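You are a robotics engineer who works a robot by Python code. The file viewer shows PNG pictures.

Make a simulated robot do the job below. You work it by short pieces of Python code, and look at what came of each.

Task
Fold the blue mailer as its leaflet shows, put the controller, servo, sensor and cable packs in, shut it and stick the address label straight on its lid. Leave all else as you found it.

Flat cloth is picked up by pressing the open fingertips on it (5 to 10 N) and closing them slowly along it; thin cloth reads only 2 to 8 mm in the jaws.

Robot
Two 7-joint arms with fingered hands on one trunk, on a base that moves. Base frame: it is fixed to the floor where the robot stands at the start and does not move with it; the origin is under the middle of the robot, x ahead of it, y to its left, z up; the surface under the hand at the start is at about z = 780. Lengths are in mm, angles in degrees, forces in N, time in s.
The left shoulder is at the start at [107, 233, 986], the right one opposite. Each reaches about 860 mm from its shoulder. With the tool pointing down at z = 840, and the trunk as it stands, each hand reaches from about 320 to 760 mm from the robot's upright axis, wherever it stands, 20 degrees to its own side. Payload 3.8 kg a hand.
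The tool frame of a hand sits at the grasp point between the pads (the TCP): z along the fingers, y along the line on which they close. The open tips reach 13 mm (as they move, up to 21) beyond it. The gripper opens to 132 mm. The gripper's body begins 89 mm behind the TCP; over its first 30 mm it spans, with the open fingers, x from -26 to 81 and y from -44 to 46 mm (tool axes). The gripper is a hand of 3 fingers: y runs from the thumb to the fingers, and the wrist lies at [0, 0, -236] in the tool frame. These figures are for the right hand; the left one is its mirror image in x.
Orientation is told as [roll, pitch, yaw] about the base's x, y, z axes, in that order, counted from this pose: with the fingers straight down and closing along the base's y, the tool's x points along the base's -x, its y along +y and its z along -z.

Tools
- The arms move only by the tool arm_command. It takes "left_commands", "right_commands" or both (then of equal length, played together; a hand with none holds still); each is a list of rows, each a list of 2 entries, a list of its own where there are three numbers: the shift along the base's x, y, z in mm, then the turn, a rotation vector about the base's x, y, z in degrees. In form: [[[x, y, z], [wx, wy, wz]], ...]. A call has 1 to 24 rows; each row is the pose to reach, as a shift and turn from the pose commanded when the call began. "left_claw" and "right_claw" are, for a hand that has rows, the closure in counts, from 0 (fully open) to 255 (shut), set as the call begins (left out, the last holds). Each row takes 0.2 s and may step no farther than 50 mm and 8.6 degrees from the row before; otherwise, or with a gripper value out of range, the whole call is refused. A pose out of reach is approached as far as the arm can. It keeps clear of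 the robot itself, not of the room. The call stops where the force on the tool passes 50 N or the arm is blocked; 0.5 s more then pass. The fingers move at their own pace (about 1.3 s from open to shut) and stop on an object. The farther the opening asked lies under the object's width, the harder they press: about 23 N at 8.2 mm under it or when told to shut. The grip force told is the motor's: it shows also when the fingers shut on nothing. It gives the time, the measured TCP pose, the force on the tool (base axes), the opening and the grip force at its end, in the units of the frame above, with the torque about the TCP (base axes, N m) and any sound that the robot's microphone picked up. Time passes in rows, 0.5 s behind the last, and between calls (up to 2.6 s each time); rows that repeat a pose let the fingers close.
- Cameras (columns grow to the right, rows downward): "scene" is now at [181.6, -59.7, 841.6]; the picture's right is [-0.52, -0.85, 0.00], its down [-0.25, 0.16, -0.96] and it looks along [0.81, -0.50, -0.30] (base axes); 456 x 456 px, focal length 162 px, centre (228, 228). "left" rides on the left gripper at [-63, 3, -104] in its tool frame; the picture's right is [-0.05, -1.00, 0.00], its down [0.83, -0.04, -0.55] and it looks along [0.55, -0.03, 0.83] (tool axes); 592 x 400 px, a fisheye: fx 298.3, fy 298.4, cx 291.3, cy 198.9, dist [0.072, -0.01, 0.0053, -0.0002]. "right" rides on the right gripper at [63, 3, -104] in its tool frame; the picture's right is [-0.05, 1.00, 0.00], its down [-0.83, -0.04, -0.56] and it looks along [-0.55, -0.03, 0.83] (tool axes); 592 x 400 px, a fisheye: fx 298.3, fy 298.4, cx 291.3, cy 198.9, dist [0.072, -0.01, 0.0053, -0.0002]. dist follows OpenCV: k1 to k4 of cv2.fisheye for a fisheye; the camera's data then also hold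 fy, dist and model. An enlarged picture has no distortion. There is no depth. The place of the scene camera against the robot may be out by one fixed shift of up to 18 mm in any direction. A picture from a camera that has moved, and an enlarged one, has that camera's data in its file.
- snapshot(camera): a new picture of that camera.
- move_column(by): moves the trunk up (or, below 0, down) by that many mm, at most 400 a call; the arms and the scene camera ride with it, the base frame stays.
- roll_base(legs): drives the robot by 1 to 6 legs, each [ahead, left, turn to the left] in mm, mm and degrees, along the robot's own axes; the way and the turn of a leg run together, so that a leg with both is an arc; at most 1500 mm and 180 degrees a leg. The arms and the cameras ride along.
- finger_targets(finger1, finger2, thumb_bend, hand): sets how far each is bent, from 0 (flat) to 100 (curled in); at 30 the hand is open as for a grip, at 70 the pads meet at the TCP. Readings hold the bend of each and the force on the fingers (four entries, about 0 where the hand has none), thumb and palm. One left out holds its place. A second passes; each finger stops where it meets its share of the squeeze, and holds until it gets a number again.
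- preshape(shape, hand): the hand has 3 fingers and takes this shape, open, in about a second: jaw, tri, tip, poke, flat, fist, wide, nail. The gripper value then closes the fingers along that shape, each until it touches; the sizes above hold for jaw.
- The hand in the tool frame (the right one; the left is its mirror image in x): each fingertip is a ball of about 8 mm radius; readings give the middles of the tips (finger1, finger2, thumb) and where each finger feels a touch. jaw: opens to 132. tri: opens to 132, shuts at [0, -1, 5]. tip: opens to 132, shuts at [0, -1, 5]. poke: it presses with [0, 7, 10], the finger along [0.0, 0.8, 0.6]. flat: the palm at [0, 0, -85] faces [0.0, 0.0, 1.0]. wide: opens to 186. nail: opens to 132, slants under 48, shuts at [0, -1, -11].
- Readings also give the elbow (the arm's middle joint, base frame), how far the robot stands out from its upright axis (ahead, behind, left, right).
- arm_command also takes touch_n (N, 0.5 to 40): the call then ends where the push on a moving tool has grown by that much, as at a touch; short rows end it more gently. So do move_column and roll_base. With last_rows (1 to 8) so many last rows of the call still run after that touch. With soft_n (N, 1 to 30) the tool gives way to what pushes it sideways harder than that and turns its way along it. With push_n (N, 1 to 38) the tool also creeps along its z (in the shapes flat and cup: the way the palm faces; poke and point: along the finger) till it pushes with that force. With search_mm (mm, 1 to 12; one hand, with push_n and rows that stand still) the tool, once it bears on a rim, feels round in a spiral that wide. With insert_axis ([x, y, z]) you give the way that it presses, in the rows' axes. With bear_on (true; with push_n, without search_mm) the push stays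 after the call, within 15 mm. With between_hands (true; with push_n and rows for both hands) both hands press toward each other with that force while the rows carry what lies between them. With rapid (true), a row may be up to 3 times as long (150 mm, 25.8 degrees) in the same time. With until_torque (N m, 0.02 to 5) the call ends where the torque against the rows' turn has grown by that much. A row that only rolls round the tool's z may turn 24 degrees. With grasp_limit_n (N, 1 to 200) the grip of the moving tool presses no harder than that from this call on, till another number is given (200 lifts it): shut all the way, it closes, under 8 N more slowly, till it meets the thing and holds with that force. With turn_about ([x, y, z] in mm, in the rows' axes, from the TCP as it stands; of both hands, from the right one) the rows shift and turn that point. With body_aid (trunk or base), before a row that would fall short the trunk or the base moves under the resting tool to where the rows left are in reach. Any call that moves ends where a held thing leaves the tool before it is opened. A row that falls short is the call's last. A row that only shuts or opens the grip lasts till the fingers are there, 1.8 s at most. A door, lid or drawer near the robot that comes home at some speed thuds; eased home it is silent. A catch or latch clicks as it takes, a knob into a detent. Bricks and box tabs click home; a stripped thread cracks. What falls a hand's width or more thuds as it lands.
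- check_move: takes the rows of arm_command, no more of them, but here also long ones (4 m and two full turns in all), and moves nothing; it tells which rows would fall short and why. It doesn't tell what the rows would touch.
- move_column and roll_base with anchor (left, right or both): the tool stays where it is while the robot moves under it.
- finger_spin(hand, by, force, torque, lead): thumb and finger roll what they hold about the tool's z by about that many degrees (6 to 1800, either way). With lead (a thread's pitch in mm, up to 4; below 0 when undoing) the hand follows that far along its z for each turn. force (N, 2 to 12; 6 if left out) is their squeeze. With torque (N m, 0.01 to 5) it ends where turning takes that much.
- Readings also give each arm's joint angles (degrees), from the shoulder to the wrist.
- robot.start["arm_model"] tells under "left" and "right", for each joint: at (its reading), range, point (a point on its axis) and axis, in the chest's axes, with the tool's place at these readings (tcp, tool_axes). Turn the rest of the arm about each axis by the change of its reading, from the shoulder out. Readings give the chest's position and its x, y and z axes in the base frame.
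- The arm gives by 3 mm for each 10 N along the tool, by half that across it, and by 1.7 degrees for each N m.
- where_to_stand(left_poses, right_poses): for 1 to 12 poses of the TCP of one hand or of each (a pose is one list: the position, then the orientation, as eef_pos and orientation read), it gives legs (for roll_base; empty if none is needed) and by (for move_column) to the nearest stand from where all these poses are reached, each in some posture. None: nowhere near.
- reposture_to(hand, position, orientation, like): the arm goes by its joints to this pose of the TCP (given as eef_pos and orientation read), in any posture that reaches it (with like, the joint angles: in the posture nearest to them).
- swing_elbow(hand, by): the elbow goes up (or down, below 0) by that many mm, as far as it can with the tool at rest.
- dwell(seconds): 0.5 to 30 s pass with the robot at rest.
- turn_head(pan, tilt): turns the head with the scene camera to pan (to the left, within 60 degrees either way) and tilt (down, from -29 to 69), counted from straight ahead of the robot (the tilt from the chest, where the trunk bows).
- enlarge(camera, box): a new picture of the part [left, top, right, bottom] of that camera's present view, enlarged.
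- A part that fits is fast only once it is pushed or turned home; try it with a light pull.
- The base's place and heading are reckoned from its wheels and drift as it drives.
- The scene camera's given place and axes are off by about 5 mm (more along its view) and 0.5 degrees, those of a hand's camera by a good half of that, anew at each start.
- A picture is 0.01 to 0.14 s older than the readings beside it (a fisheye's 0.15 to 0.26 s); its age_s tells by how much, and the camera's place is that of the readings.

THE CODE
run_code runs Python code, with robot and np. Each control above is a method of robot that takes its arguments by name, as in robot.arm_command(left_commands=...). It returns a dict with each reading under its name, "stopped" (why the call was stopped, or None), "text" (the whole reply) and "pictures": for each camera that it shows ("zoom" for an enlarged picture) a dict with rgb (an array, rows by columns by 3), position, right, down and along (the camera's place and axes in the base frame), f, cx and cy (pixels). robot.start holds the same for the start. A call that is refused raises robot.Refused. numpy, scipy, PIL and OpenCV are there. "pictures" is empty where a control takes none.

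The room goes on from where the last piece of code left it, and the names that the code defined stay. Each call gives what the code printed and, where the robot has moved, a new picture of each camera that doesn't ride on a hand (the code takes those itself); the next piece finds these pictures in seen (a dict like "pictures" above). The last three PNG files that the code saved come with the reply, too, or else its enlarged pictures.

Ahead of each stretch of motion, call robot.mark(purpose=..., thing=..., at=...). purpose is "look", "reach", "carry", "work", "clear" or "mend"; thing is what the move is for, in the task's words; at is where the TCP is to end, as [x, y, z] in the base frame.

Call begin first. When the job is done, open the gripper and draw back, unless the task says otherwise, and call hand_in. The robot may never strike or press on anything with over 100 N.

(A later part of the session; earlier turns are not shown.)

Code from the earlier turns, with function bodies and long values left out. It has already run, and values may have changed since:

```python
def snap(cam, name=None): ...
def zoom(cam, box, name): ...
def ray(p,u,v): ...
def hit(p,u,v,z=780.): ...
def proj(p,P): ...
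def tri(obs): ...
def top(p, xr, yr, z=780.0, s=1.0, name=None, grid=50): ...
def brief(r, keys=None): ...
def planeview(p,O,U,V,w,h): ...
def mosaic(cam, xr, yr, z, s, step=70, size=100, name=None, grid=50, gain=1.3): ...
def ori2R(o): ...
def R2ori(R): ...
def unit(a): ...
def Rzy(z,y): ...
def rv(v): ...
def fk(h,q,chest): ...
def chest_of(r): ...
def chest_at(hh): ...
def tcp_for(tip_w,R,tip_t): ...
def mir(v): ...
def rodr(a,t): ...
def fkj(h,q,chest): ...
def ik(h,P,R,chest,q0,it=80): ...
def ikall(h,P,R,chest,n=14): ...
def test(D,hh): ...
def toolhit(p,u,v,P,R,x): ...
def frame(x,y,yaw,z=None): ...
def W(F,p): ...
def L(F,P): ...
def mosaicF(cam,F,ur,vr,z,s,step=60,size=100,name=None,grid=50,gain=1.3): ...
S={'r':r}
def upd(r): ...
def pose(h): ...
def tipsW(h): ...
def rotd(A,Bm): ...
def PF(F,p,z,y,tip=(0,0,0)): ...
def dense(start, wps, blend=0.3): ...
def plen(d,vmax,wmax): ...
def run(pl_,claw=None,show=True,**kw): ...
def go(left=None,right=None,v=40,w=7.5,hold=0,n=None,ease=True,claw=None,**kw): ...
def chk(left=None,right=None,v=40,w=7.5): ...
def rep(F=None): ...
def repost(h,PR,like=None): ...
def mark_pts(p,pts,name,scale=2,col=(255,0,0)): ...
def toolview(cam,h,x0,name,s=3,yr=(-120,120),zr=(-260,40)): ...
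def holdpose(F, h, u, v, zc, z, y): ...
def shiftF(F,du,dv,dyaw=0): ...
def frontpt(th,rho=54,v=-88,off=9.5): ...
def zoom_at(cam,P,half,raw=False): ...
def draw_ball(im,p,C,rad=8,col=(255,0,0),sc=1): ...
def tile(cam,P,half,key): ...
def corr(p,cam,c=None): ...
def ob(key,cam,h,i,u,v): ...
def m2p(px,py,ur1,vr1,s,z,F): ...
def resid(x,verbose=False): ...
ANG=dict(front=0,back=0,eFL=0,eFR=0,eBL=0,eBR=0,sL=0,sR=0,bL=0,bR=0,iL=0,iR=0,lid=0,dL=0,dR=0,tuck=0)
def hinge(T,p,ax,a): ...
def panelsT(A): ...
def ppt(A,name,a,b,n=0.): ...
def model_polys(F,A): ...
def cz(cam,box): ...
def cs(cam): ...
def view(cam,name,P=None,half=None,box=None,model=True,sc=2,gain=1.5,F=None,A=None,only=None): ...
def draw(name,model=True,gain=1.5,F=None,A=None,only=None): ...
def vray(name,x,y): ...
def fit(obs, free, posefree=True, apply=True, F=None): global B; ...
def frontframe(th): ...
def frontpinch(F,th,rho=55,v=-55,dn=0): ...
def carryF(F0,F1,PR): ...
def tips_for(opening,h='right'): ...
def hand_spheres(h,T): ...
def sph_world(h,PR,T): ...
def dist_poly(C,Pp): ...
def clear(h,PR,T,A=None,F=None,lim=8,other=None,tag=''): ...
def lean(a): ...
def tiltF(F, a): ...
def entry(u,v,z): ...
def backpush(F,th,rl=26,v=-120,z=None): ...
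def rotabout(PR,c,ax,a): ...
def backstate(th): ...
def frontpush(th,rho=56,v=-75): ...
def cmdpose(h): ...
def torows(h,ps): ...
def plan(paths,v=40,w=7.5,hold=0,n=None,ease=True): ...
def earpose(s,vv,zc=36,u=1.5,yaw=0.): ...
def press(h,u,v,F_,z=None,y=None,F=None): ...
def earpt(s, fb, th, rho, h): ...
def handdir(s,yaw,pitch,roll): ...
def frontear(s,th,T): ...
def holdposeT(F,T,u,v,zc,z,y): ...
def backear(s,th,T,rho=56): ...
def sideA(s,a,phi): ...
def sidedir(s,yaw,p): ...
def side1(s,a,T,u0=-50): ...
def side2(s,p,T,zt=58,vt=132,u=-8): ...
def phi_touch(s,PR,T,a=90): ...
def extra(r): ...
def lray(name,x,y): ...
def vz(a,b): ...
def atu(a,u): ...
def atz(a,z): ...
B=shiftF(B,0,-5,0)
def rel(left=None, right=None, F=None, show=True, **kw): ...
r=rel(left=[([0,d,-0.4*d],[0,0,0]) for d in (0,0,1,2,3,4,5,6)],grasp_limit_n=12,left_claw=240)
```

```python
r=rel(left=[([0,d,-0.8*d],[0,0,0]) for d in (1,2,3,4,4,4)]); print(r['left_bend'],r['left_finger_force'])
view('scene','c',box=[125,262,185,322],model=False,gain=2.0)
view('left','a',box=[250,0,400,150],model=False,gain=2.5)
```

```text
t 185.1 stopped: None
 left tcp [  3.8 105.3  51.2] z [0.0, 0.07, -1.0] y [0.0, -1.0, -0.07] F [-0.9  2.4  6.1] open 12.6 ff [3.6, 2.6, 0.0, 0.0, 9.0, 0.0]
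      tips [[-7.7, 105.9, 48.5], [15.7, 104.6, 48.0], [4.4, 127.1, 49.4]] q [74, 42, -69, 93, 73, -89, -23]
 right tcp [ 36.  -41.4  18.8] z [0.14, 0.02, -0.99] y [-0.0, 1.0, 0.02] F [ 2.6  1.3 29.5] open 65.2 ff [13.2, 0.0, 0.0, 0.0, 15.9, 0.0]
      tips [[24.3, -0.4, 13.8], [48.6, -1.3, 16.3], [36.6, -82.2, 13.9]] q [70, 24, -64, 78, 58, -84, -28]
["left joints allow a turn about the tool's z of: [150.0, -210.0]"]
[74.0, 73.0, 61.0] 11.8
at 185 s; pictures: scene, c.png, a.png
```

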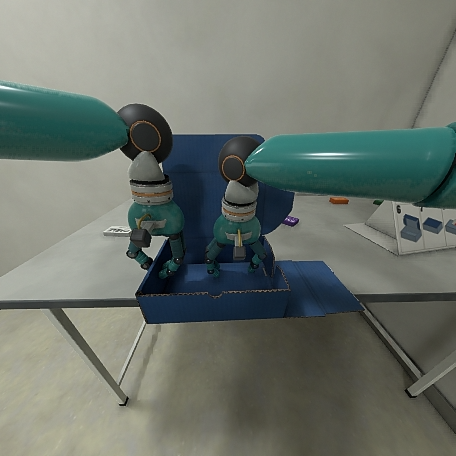

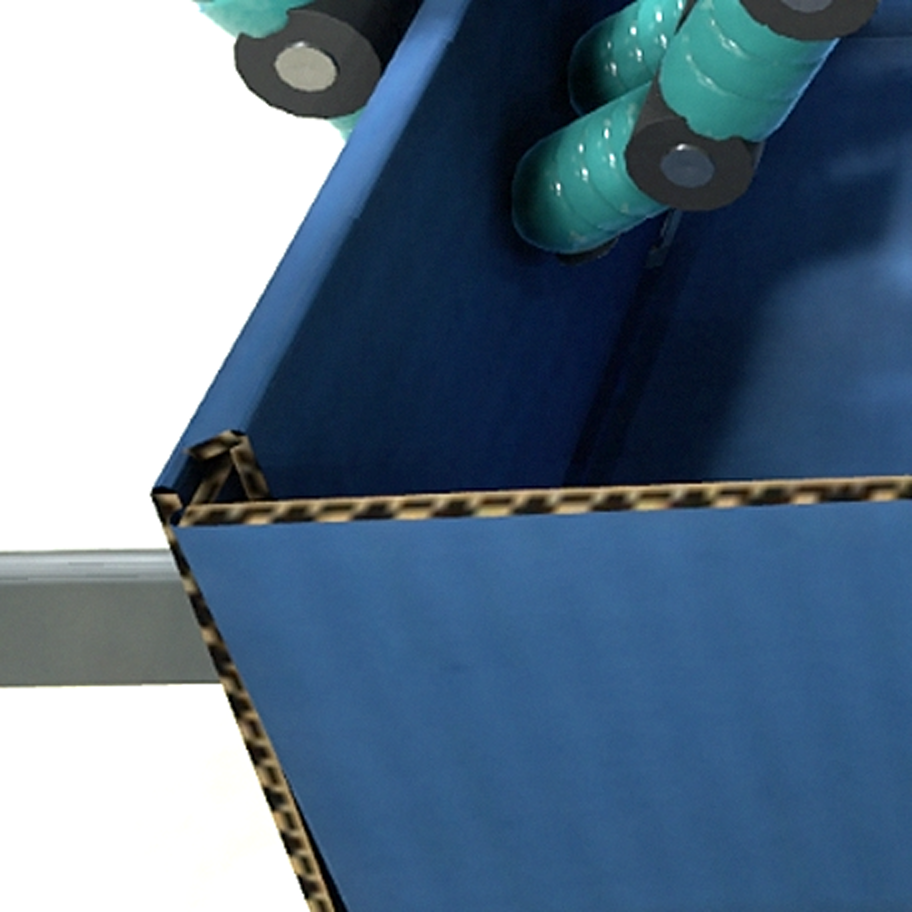

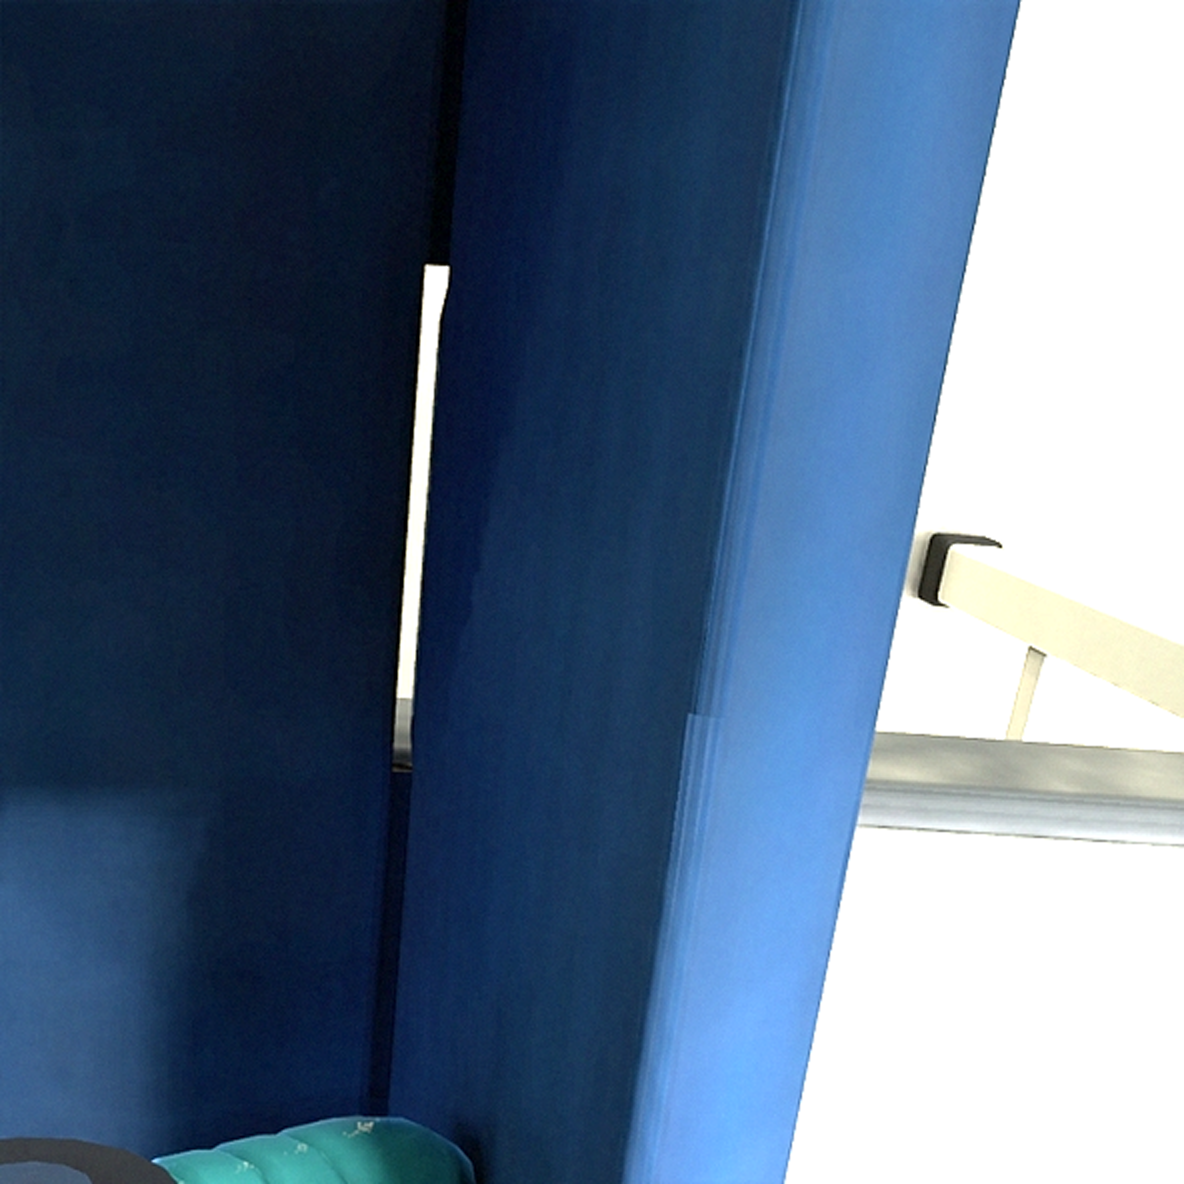

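```python
r=rel(left=[([0,0.15*d,-d],[0,0,0]) for d in (0,0,0,2,4,6,8,10)],grasp_limit_n=200,left_claw=255); print(r['left_bend'],r['left_finger_force'])
view('scene','c',box=[125,262,185,322],model=False,gain=2.0)
view('left','a',box=[250,0,400,150],model=False,gain=2.5)
```

```text
t 187.2 stopped: None
 left tcp [  4.1 105.4  49.1] z [0.0, 0.08, -1.0] y [0.0, -1.0, -0.08] F [-3.   3.6 23.9] open 12.2 ff [10.7, 10.7, 0.0, 0.1, 24.5, 0.1]
      tips [[-7.9, 106.9, 47.8], [15.7, 106.9, 46.9], [4.3, 126.3, 47.6]] q [73, 42, -69, 92, 73, -88, -23]
 right tcp [ 34.8 -41.3  18.6] z [0.14, 0.03, -0.99] y [-0.0, 1.0, 0.03] F [ 2.8  1.9 29. ] open 65.6 ff [15.2, 0.0, 0.0, 0.0, 14.7, 0.1]
      tips [[23.2, -0.3, 13.7], [47.4, -1.2, 16.2], [35.4, -82.1, 13.6]] q [70, 24, -63, 78, 58, -84, -28]
["left joints allow a turn about the tool's z of: [150.0, -210.0]"]
[74.0, 74.0, 62.0] 23.2
at 187 s; pictures: scene, c.png, a.png
```

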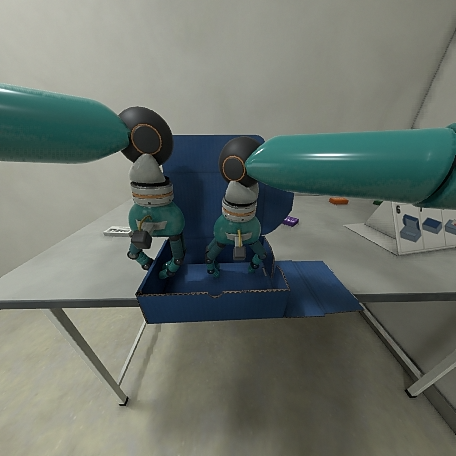

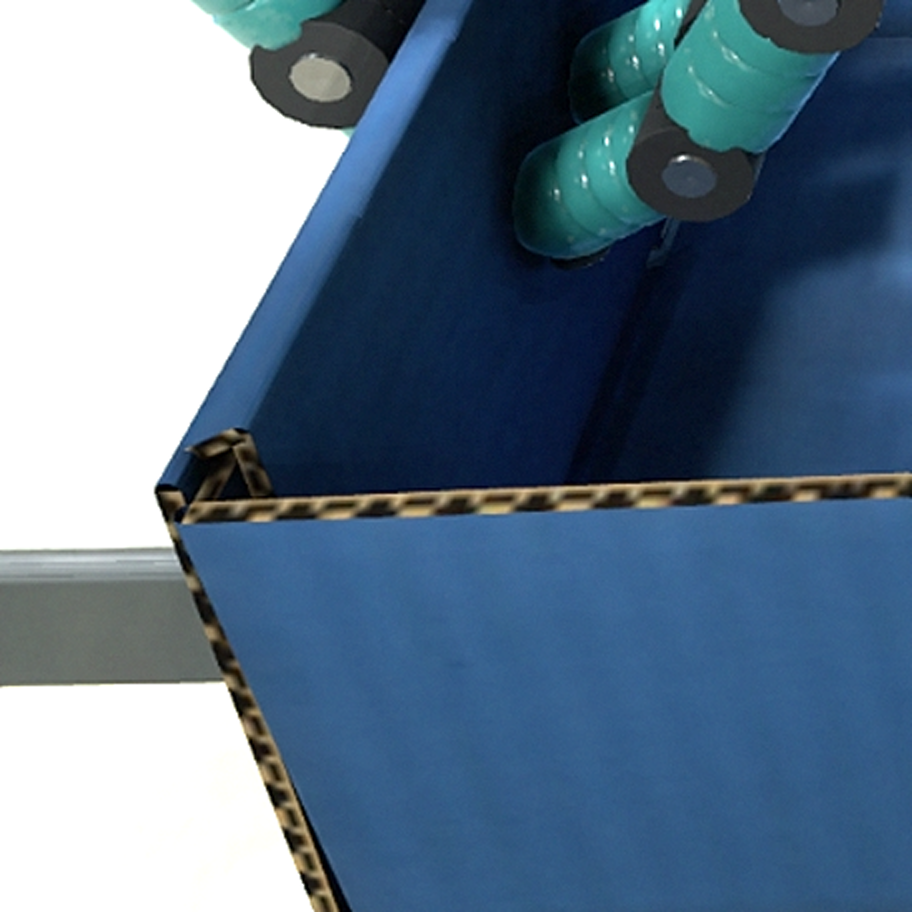

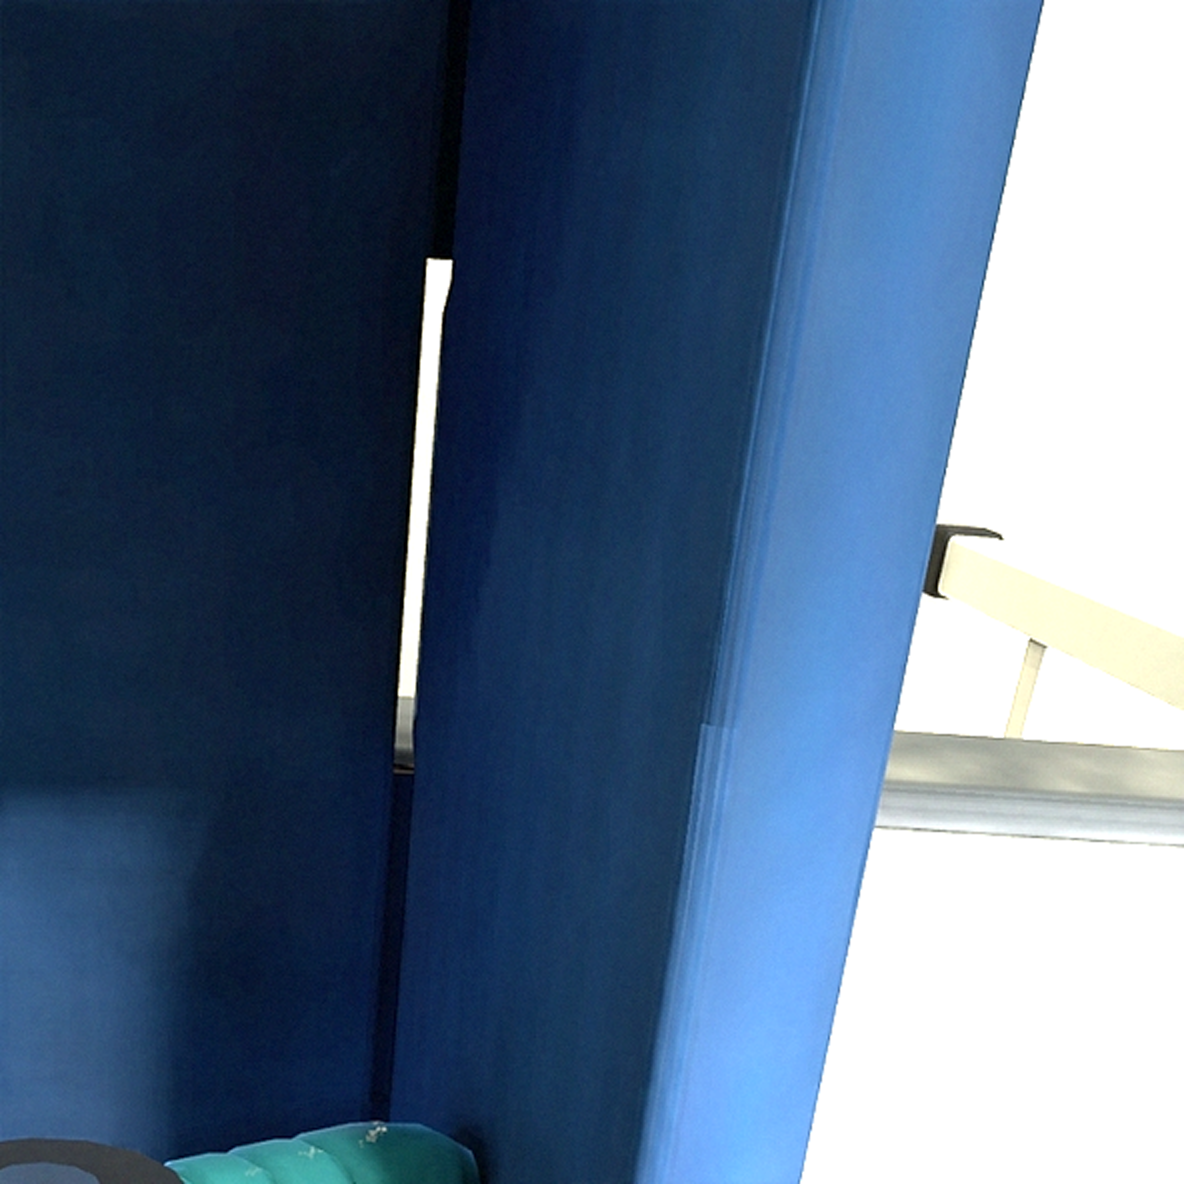

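```python
print(list(S['r'].keys()))
ANG.update(sL=90,bL=70,iL=110,eFL=90,eBL=90)
view('right','a',P=[-40,113,3],half=25,model=False,gain=3.5)
view('right','b',P=[40,113,3],half=25,model=False,gain=3.5)
view('scene','c',P=[40,113,3],half=30,model=False,gain=3.5)
```

```text
['stopped', 'text', 't', 'left_eef_pos', 'left_orientation', 'left_wrist_force', 'left_moment', 'left_opening', 'left_finger_force', 'left_shape', 'left_bend', 'left_finger forces', 'left_fingertips', 'left_touch', 'left_joint angles', 'left_elbow', 'right_eef_pos', 'right_orientation', 'right_wrist_force', 'right_moment', 'right_opening', 'right_finger_force', 'right_shape', 'right_bend', 'right_finger forces', 'right_fingertips', 'right_touch', 'right_joint angles', 'right_elbow', "left joints allow a turn about the tool's z of", 'trunk travel left (down, up)', 'robot x, y, heading', 'stands out', 'chest position', 'chest axes', 'head pan, tilt', 'pictures']
at 187 s; pictures: a.png, b.png, c.png
```

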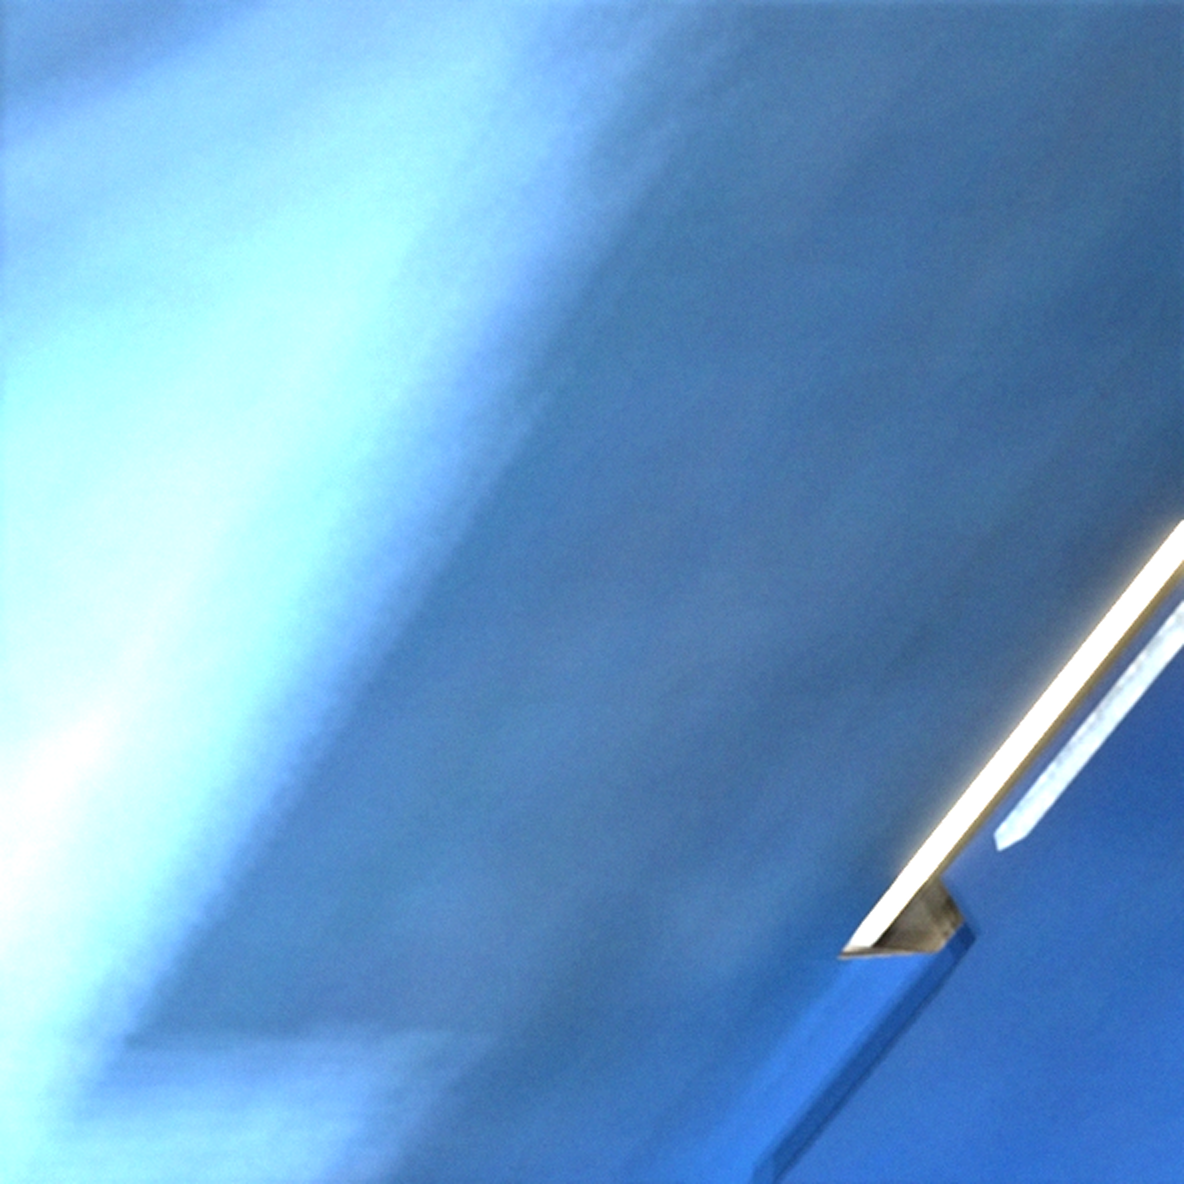

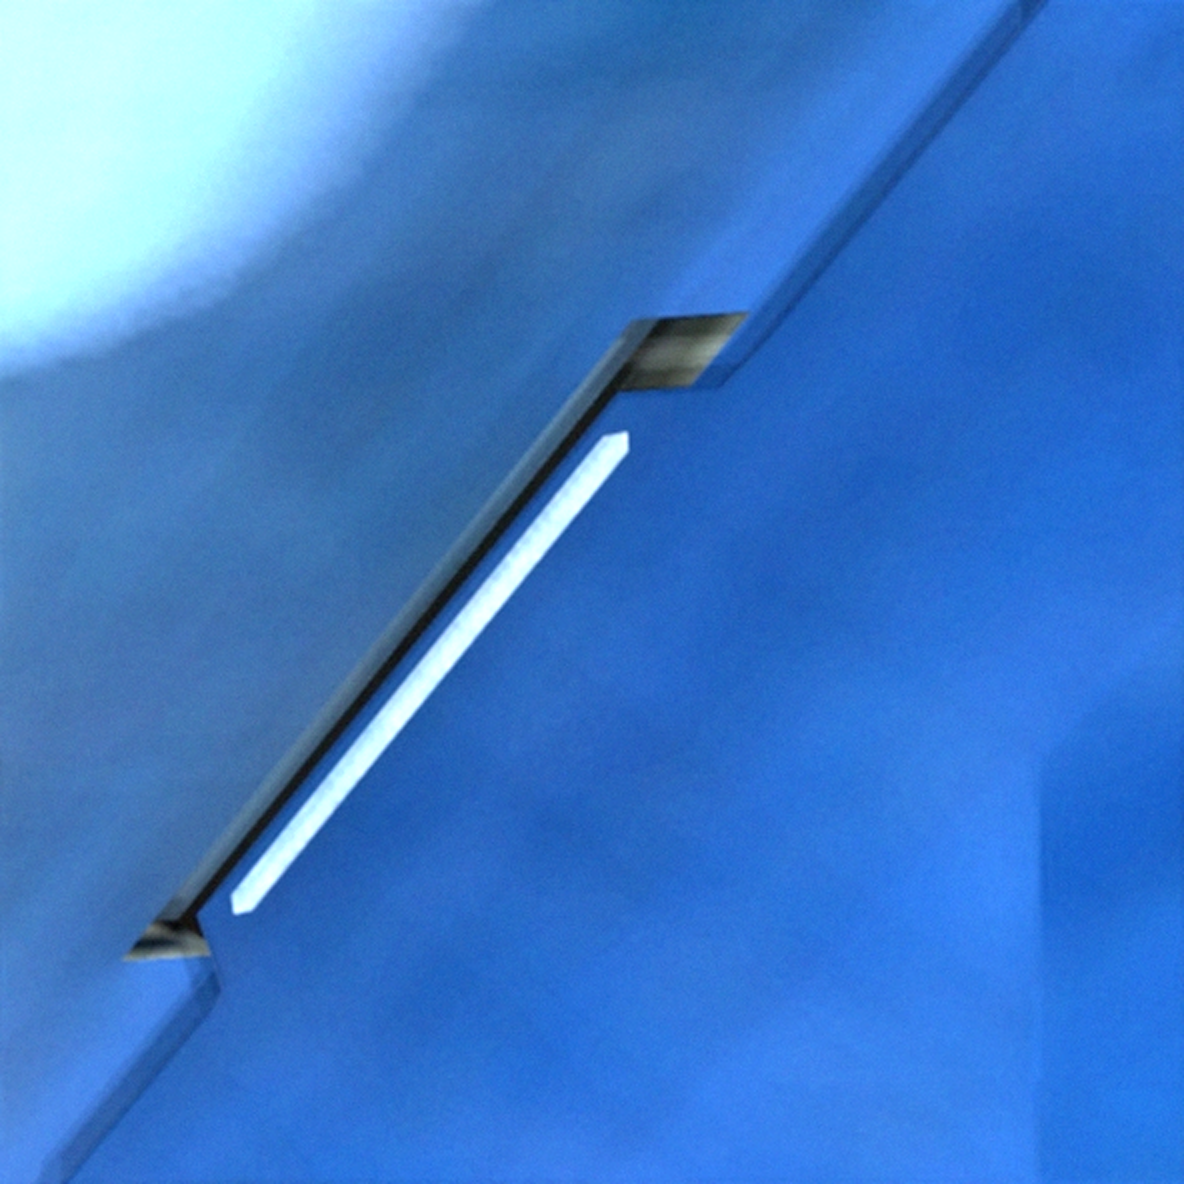

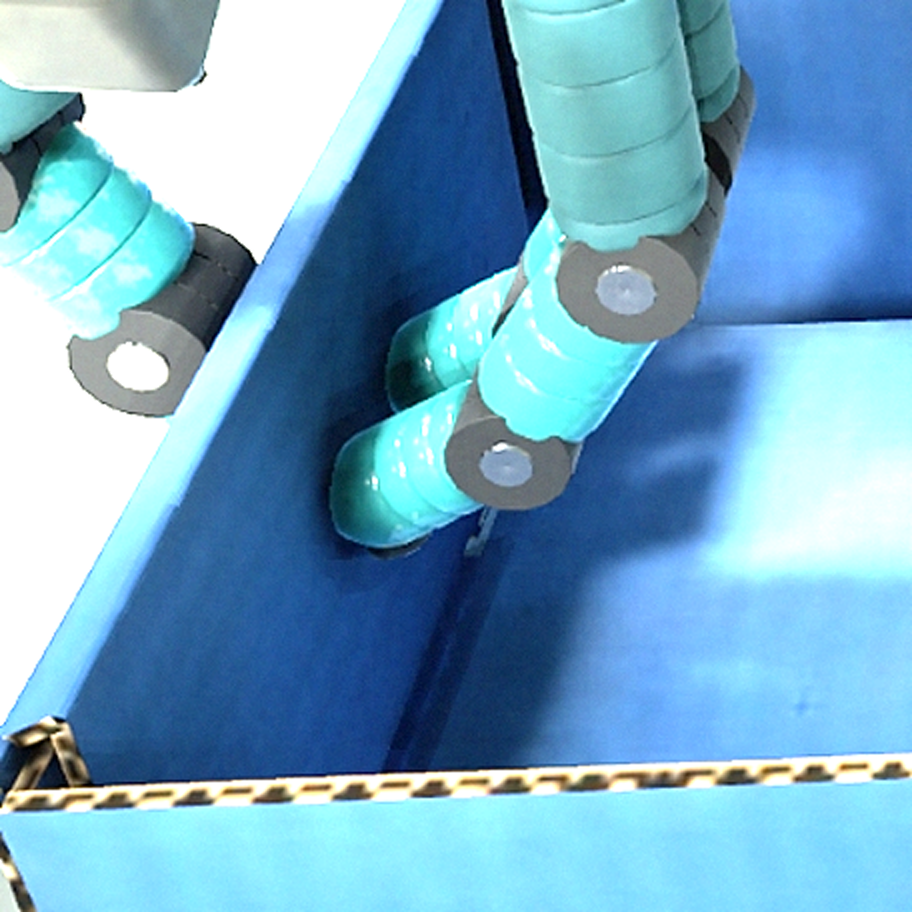

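```python
view('right','a',box=[0,60,200,330],model=True,gain=2.0,only=['e','base','sR','back','front'])
view('scene','c',box=[240,230,320,330],model=True,gain=2.0,only=['e','base','sR','back','front'])
view('right','b',box=[0,0,160,200],model=True,gain=2.0,only=['e','base','sR','back','front'])
```

```text
at 187 s; pictures: a.png, c.png, b.png
```

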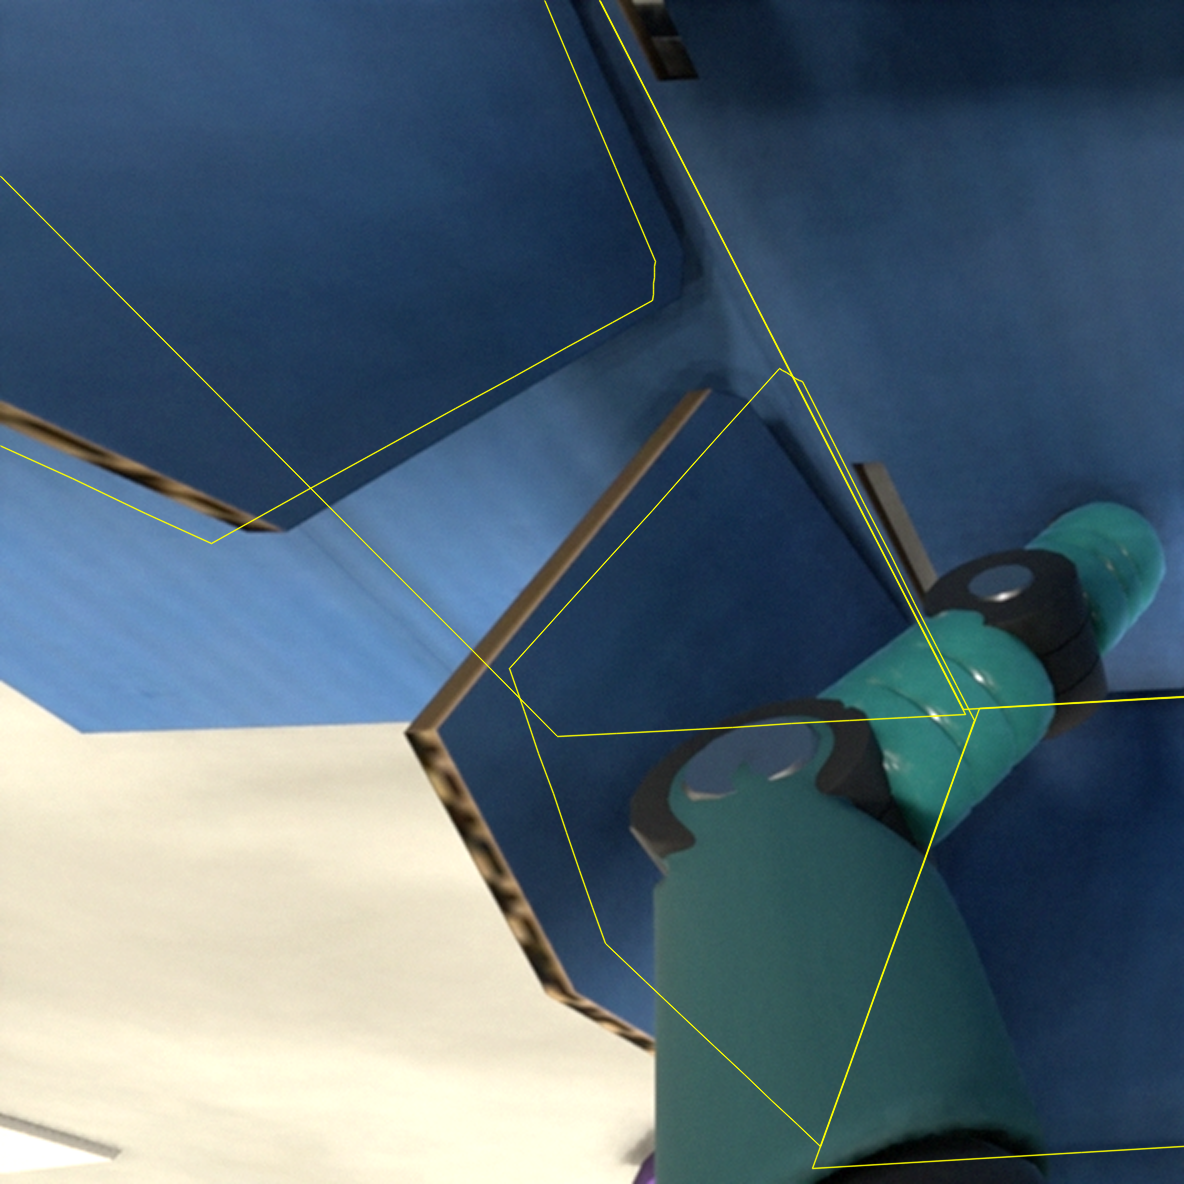

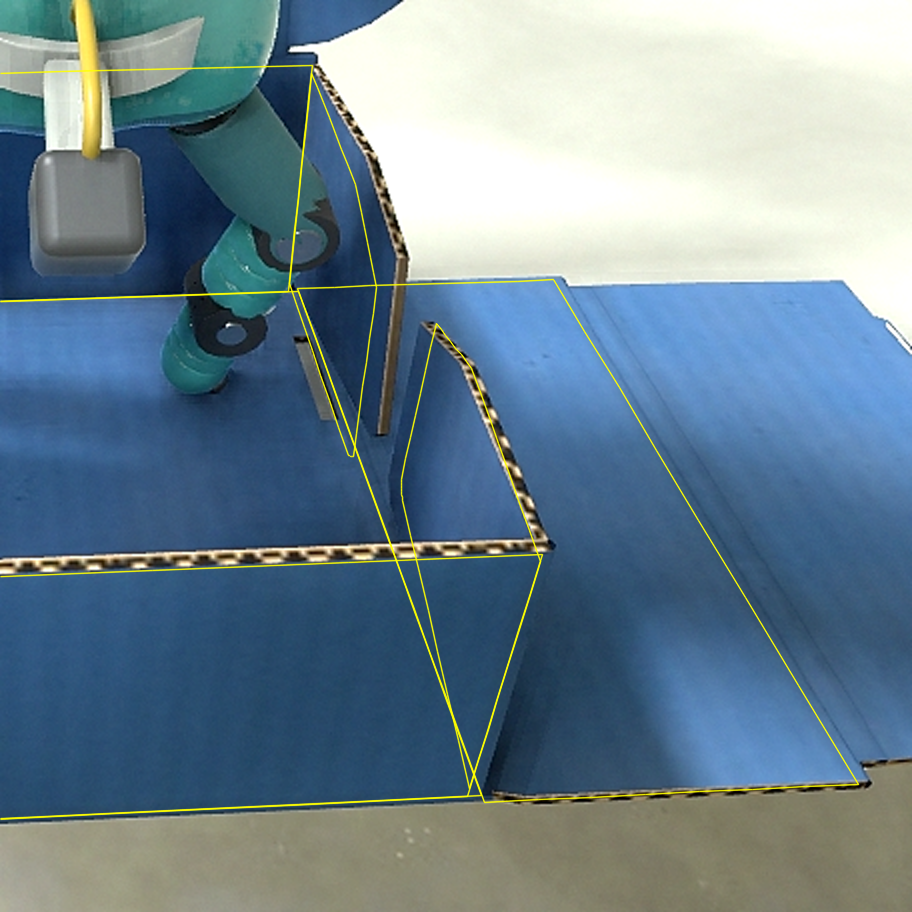

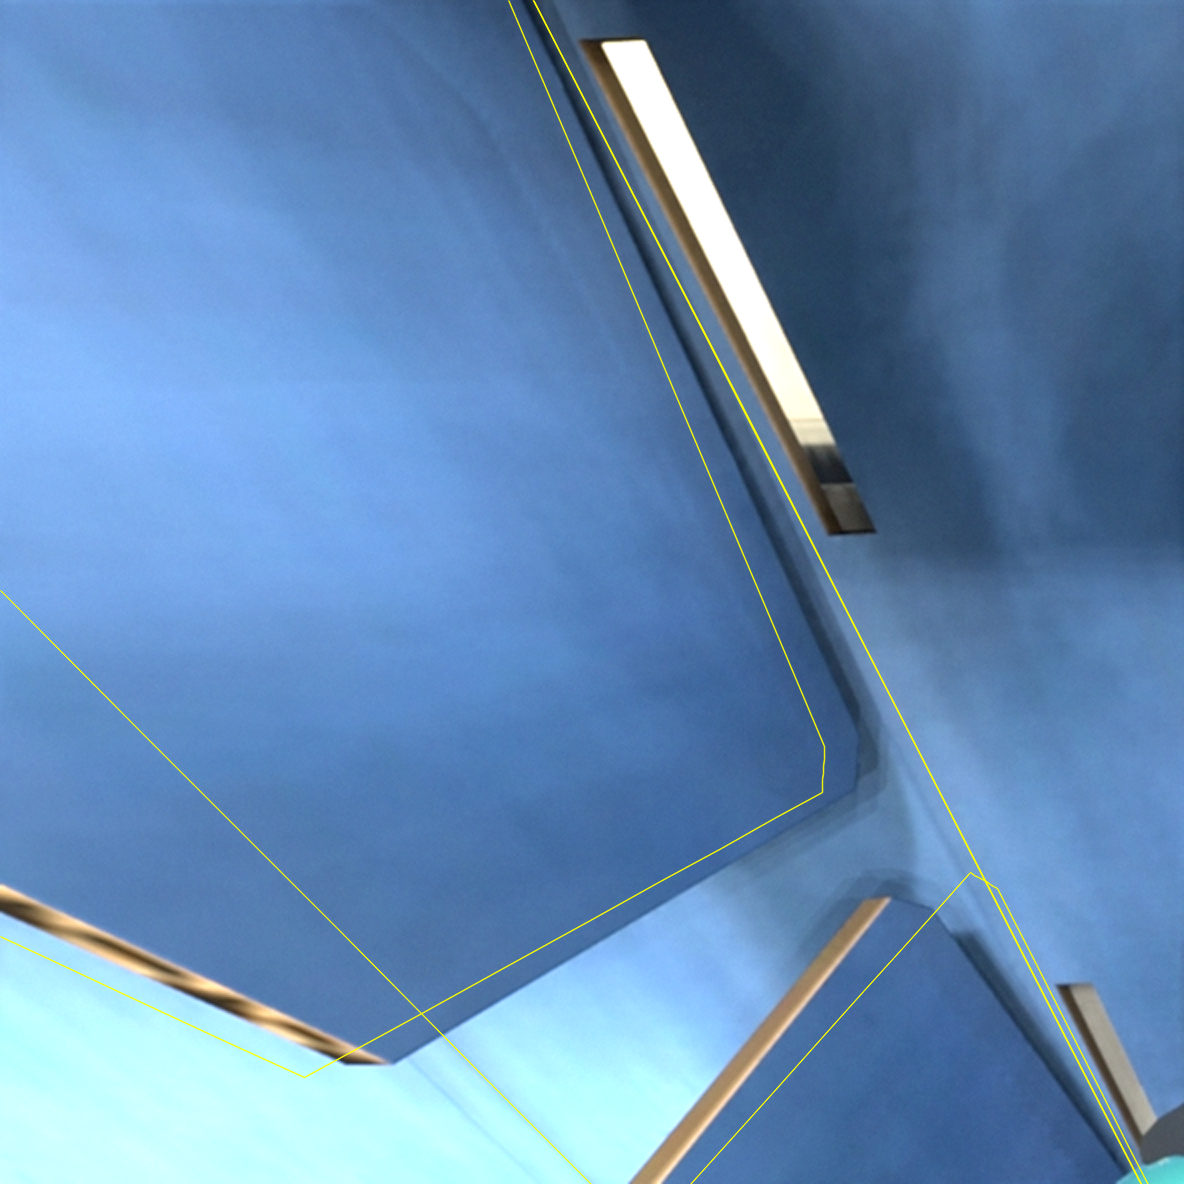

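```python
ANG.update(eBR=84,eFR=86,front=87)
Tr=np.array(S['r']['right_fingertips'])
P0=PF(B,[22,-41,70],lean(8),[0,1,0]); P1=PF(B,[5,-70,115],lean(4),[0,1,0])
z,y=sidedir(-1,0,75); P2=PF(B,[-25,-190,125],z,y)
for p in (P0,P1,P2): clear('right',p,Tr,other=('left',pose('left'),np.array(S['r']['left_fingertips'])))
chk(right=[P0,P1,P2])
```

```text
right {'HAND f1J2-f1p': 33}
 right {}
 right {}
8 rows; every row is in reach
right fingertips at the last pose, as now bent (base frame): [[291.0, -371.0, 906.0], [315.0, -368.0, 905.0], [316.0, -447.0, 886.0]]
at 187 s; pictures: scene
```

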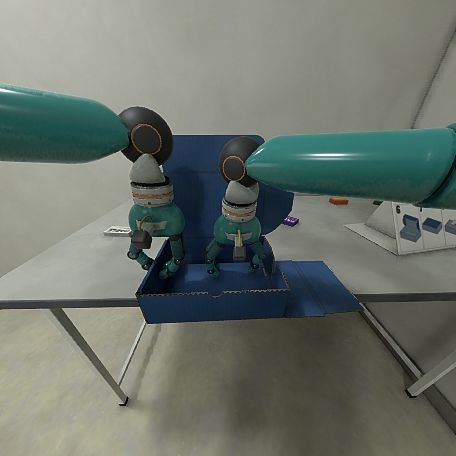

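```python
robot.mark(purpose='reach',thing='mailer right side wall',at=P2[0].round(0).tolist())
r=go(right=[P0,P1,P2])
robot.mark(purpose='work',thing='mailer left inner wall tabs',at=pose('left')[0].round(0).tolist())
r=rel(left=[([0,0,1.0*k],[2.5*k,0,0]) for k in range(1,7)],turn_about=(B[1]@np.array([0,16,-1.5])).round(1).tolist())
print(r['left_moment'])
view('scene','c',box=[125,262,185,322],model=False,gain=2.0)
view('left','a',model=False,gain=2)
```

```text
t 190.0 stopped: None
 left tcp [  5.6 104.6  48.1] z [-0.0, 0.07, -1.0] y [0.0, -1.0, -0.07] F [-3.7  2.3 18.7] open 12.1 ff [10.4, 10.6, 0.1, 0.0, 24.0, 0.0]
      tips [[-6.4, 106.1, 46.8], [17.2, 106.1, 45.9], [5.7, 125.5, 46.5]] q [73, 42, -69, 92, 73, -88, -23]
 right tcp [ -23.7 -194.2  119.7] z [-0.0, 0.25, -0.97] y [0.0, 0.97, 0.25] F [ 0.  -0.4  0.6] open 65.7 ff [0.0, 0.0, 0.0, 0.1, 0.0, 0.0]
      tips [[-35.8, -153.4, 125.6], [-10.8, -153.6, 125.0], [-23.6, -233.5, 105.8]] q [58, 54, -43, 103, 82, -90, -38]
t 191.6 stopped: None
 left tcp [  3.2 104.7  45.4] z [-0.0, 0.32, -0.95] y [-0.0, -0.95, -0.32] F [-1.2  0.   9.7] open 11.7 ff [12.6, 12.0, 0.0, 0.0, 24.3, 0.0]
      tips [[-9.6, 106.5, 45.1], [14.8, 107.8, 44.3], [3.9, 126.6, 48.9]] q [78, 33, -76, 85, 70, -99, -20]
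 right tcp [ -23.2 -194.2  119.7] z [-0.0, 0.25, -0.97] y [0.0, 0.97, 0.25] F [0.2 1.  0.9] open 65.7 ff [0.1, 0.0, 0.0, 0.0, 0.0, 0.0]
      tips [[-35.4, -153.4, 125.6], [-10.4, -153.6, 125.0], [-23.1, -233.4, 105.8]] q [59, 54, -43, 103, 82, -90, -38]
["left joints allow a turn about the tool's z of: [150.0, -200.0]"]
[-0.14, -0.05, 0.01]
at 192 s; pictures: scene, c.png, a.png
```

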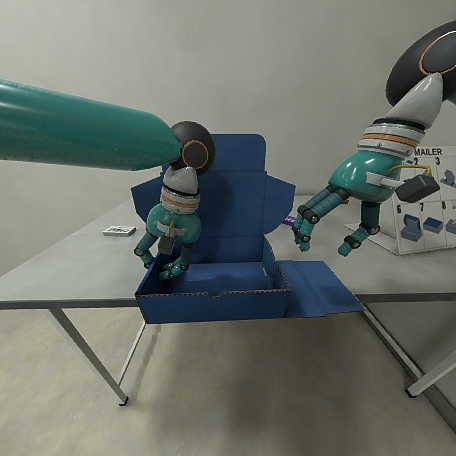

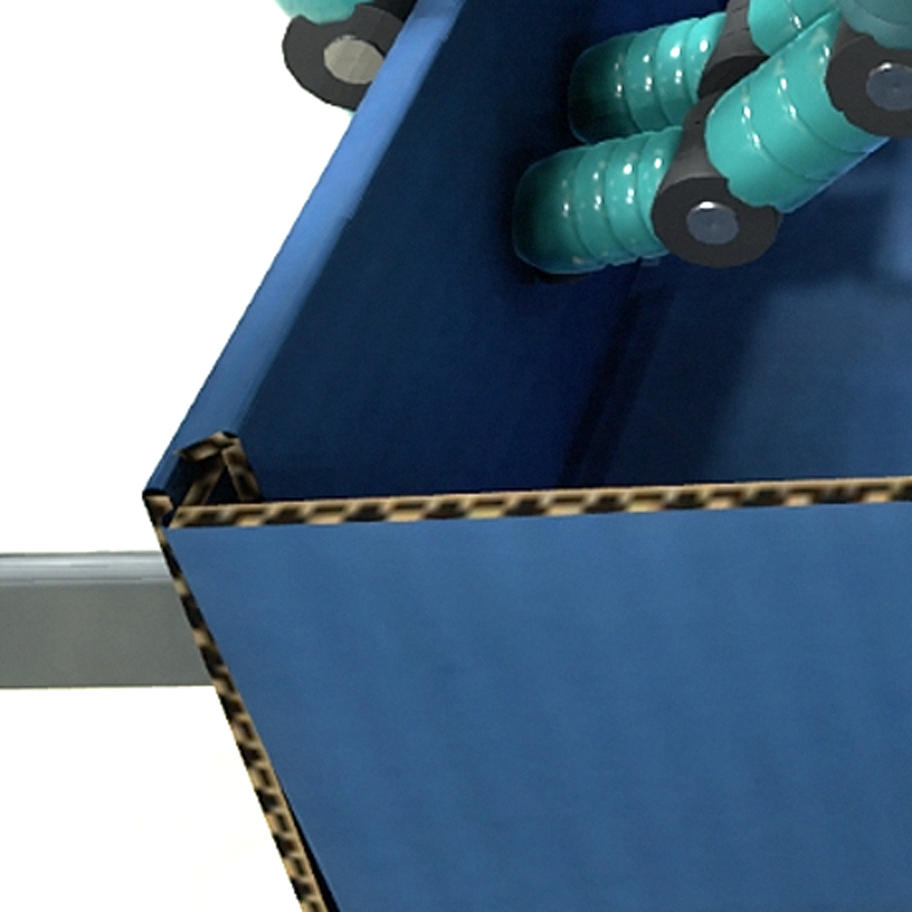

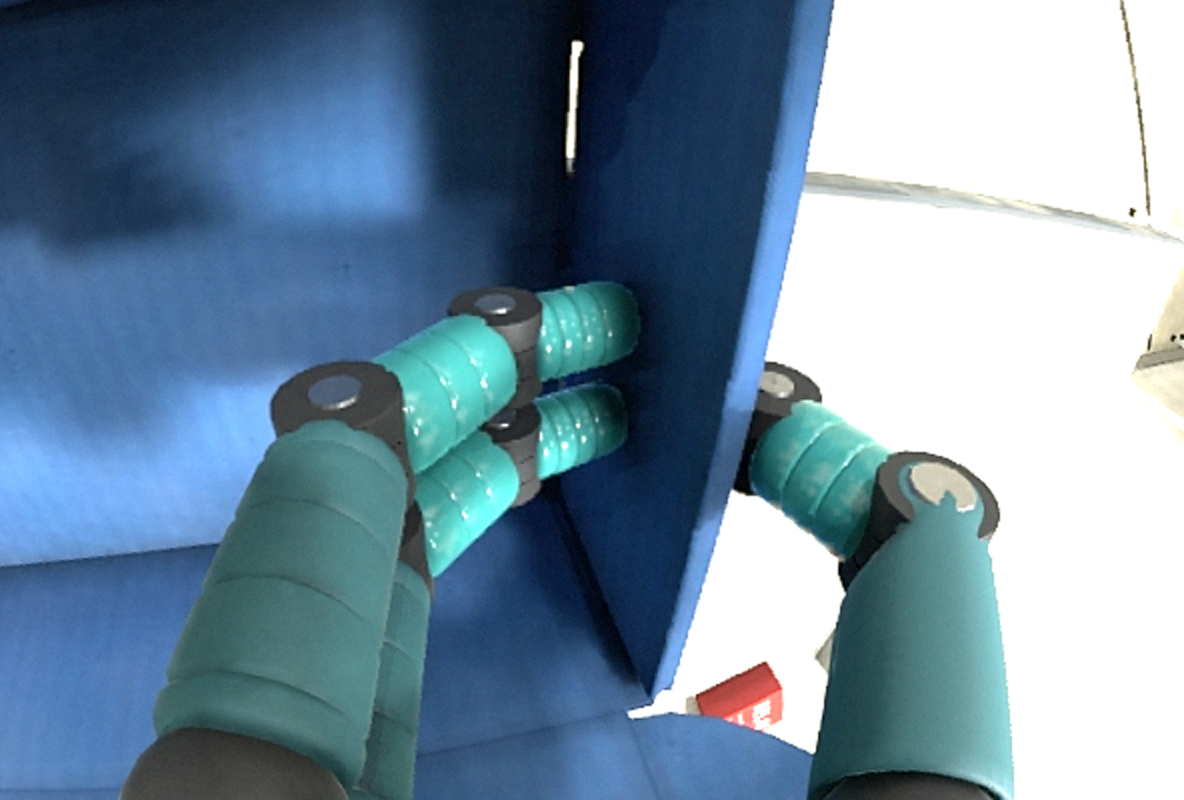

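```python
view('left','a',box=[255,10,325,100],model=False,gain=3)
view('left','b',box=[285,310,355,380],model=False,gain=2.5)
view('scene','c',box=[128,283,152,307],model=False,gain=2.0)
```

```text
at 192 s; pictures: a.png, b.png, c.png
```

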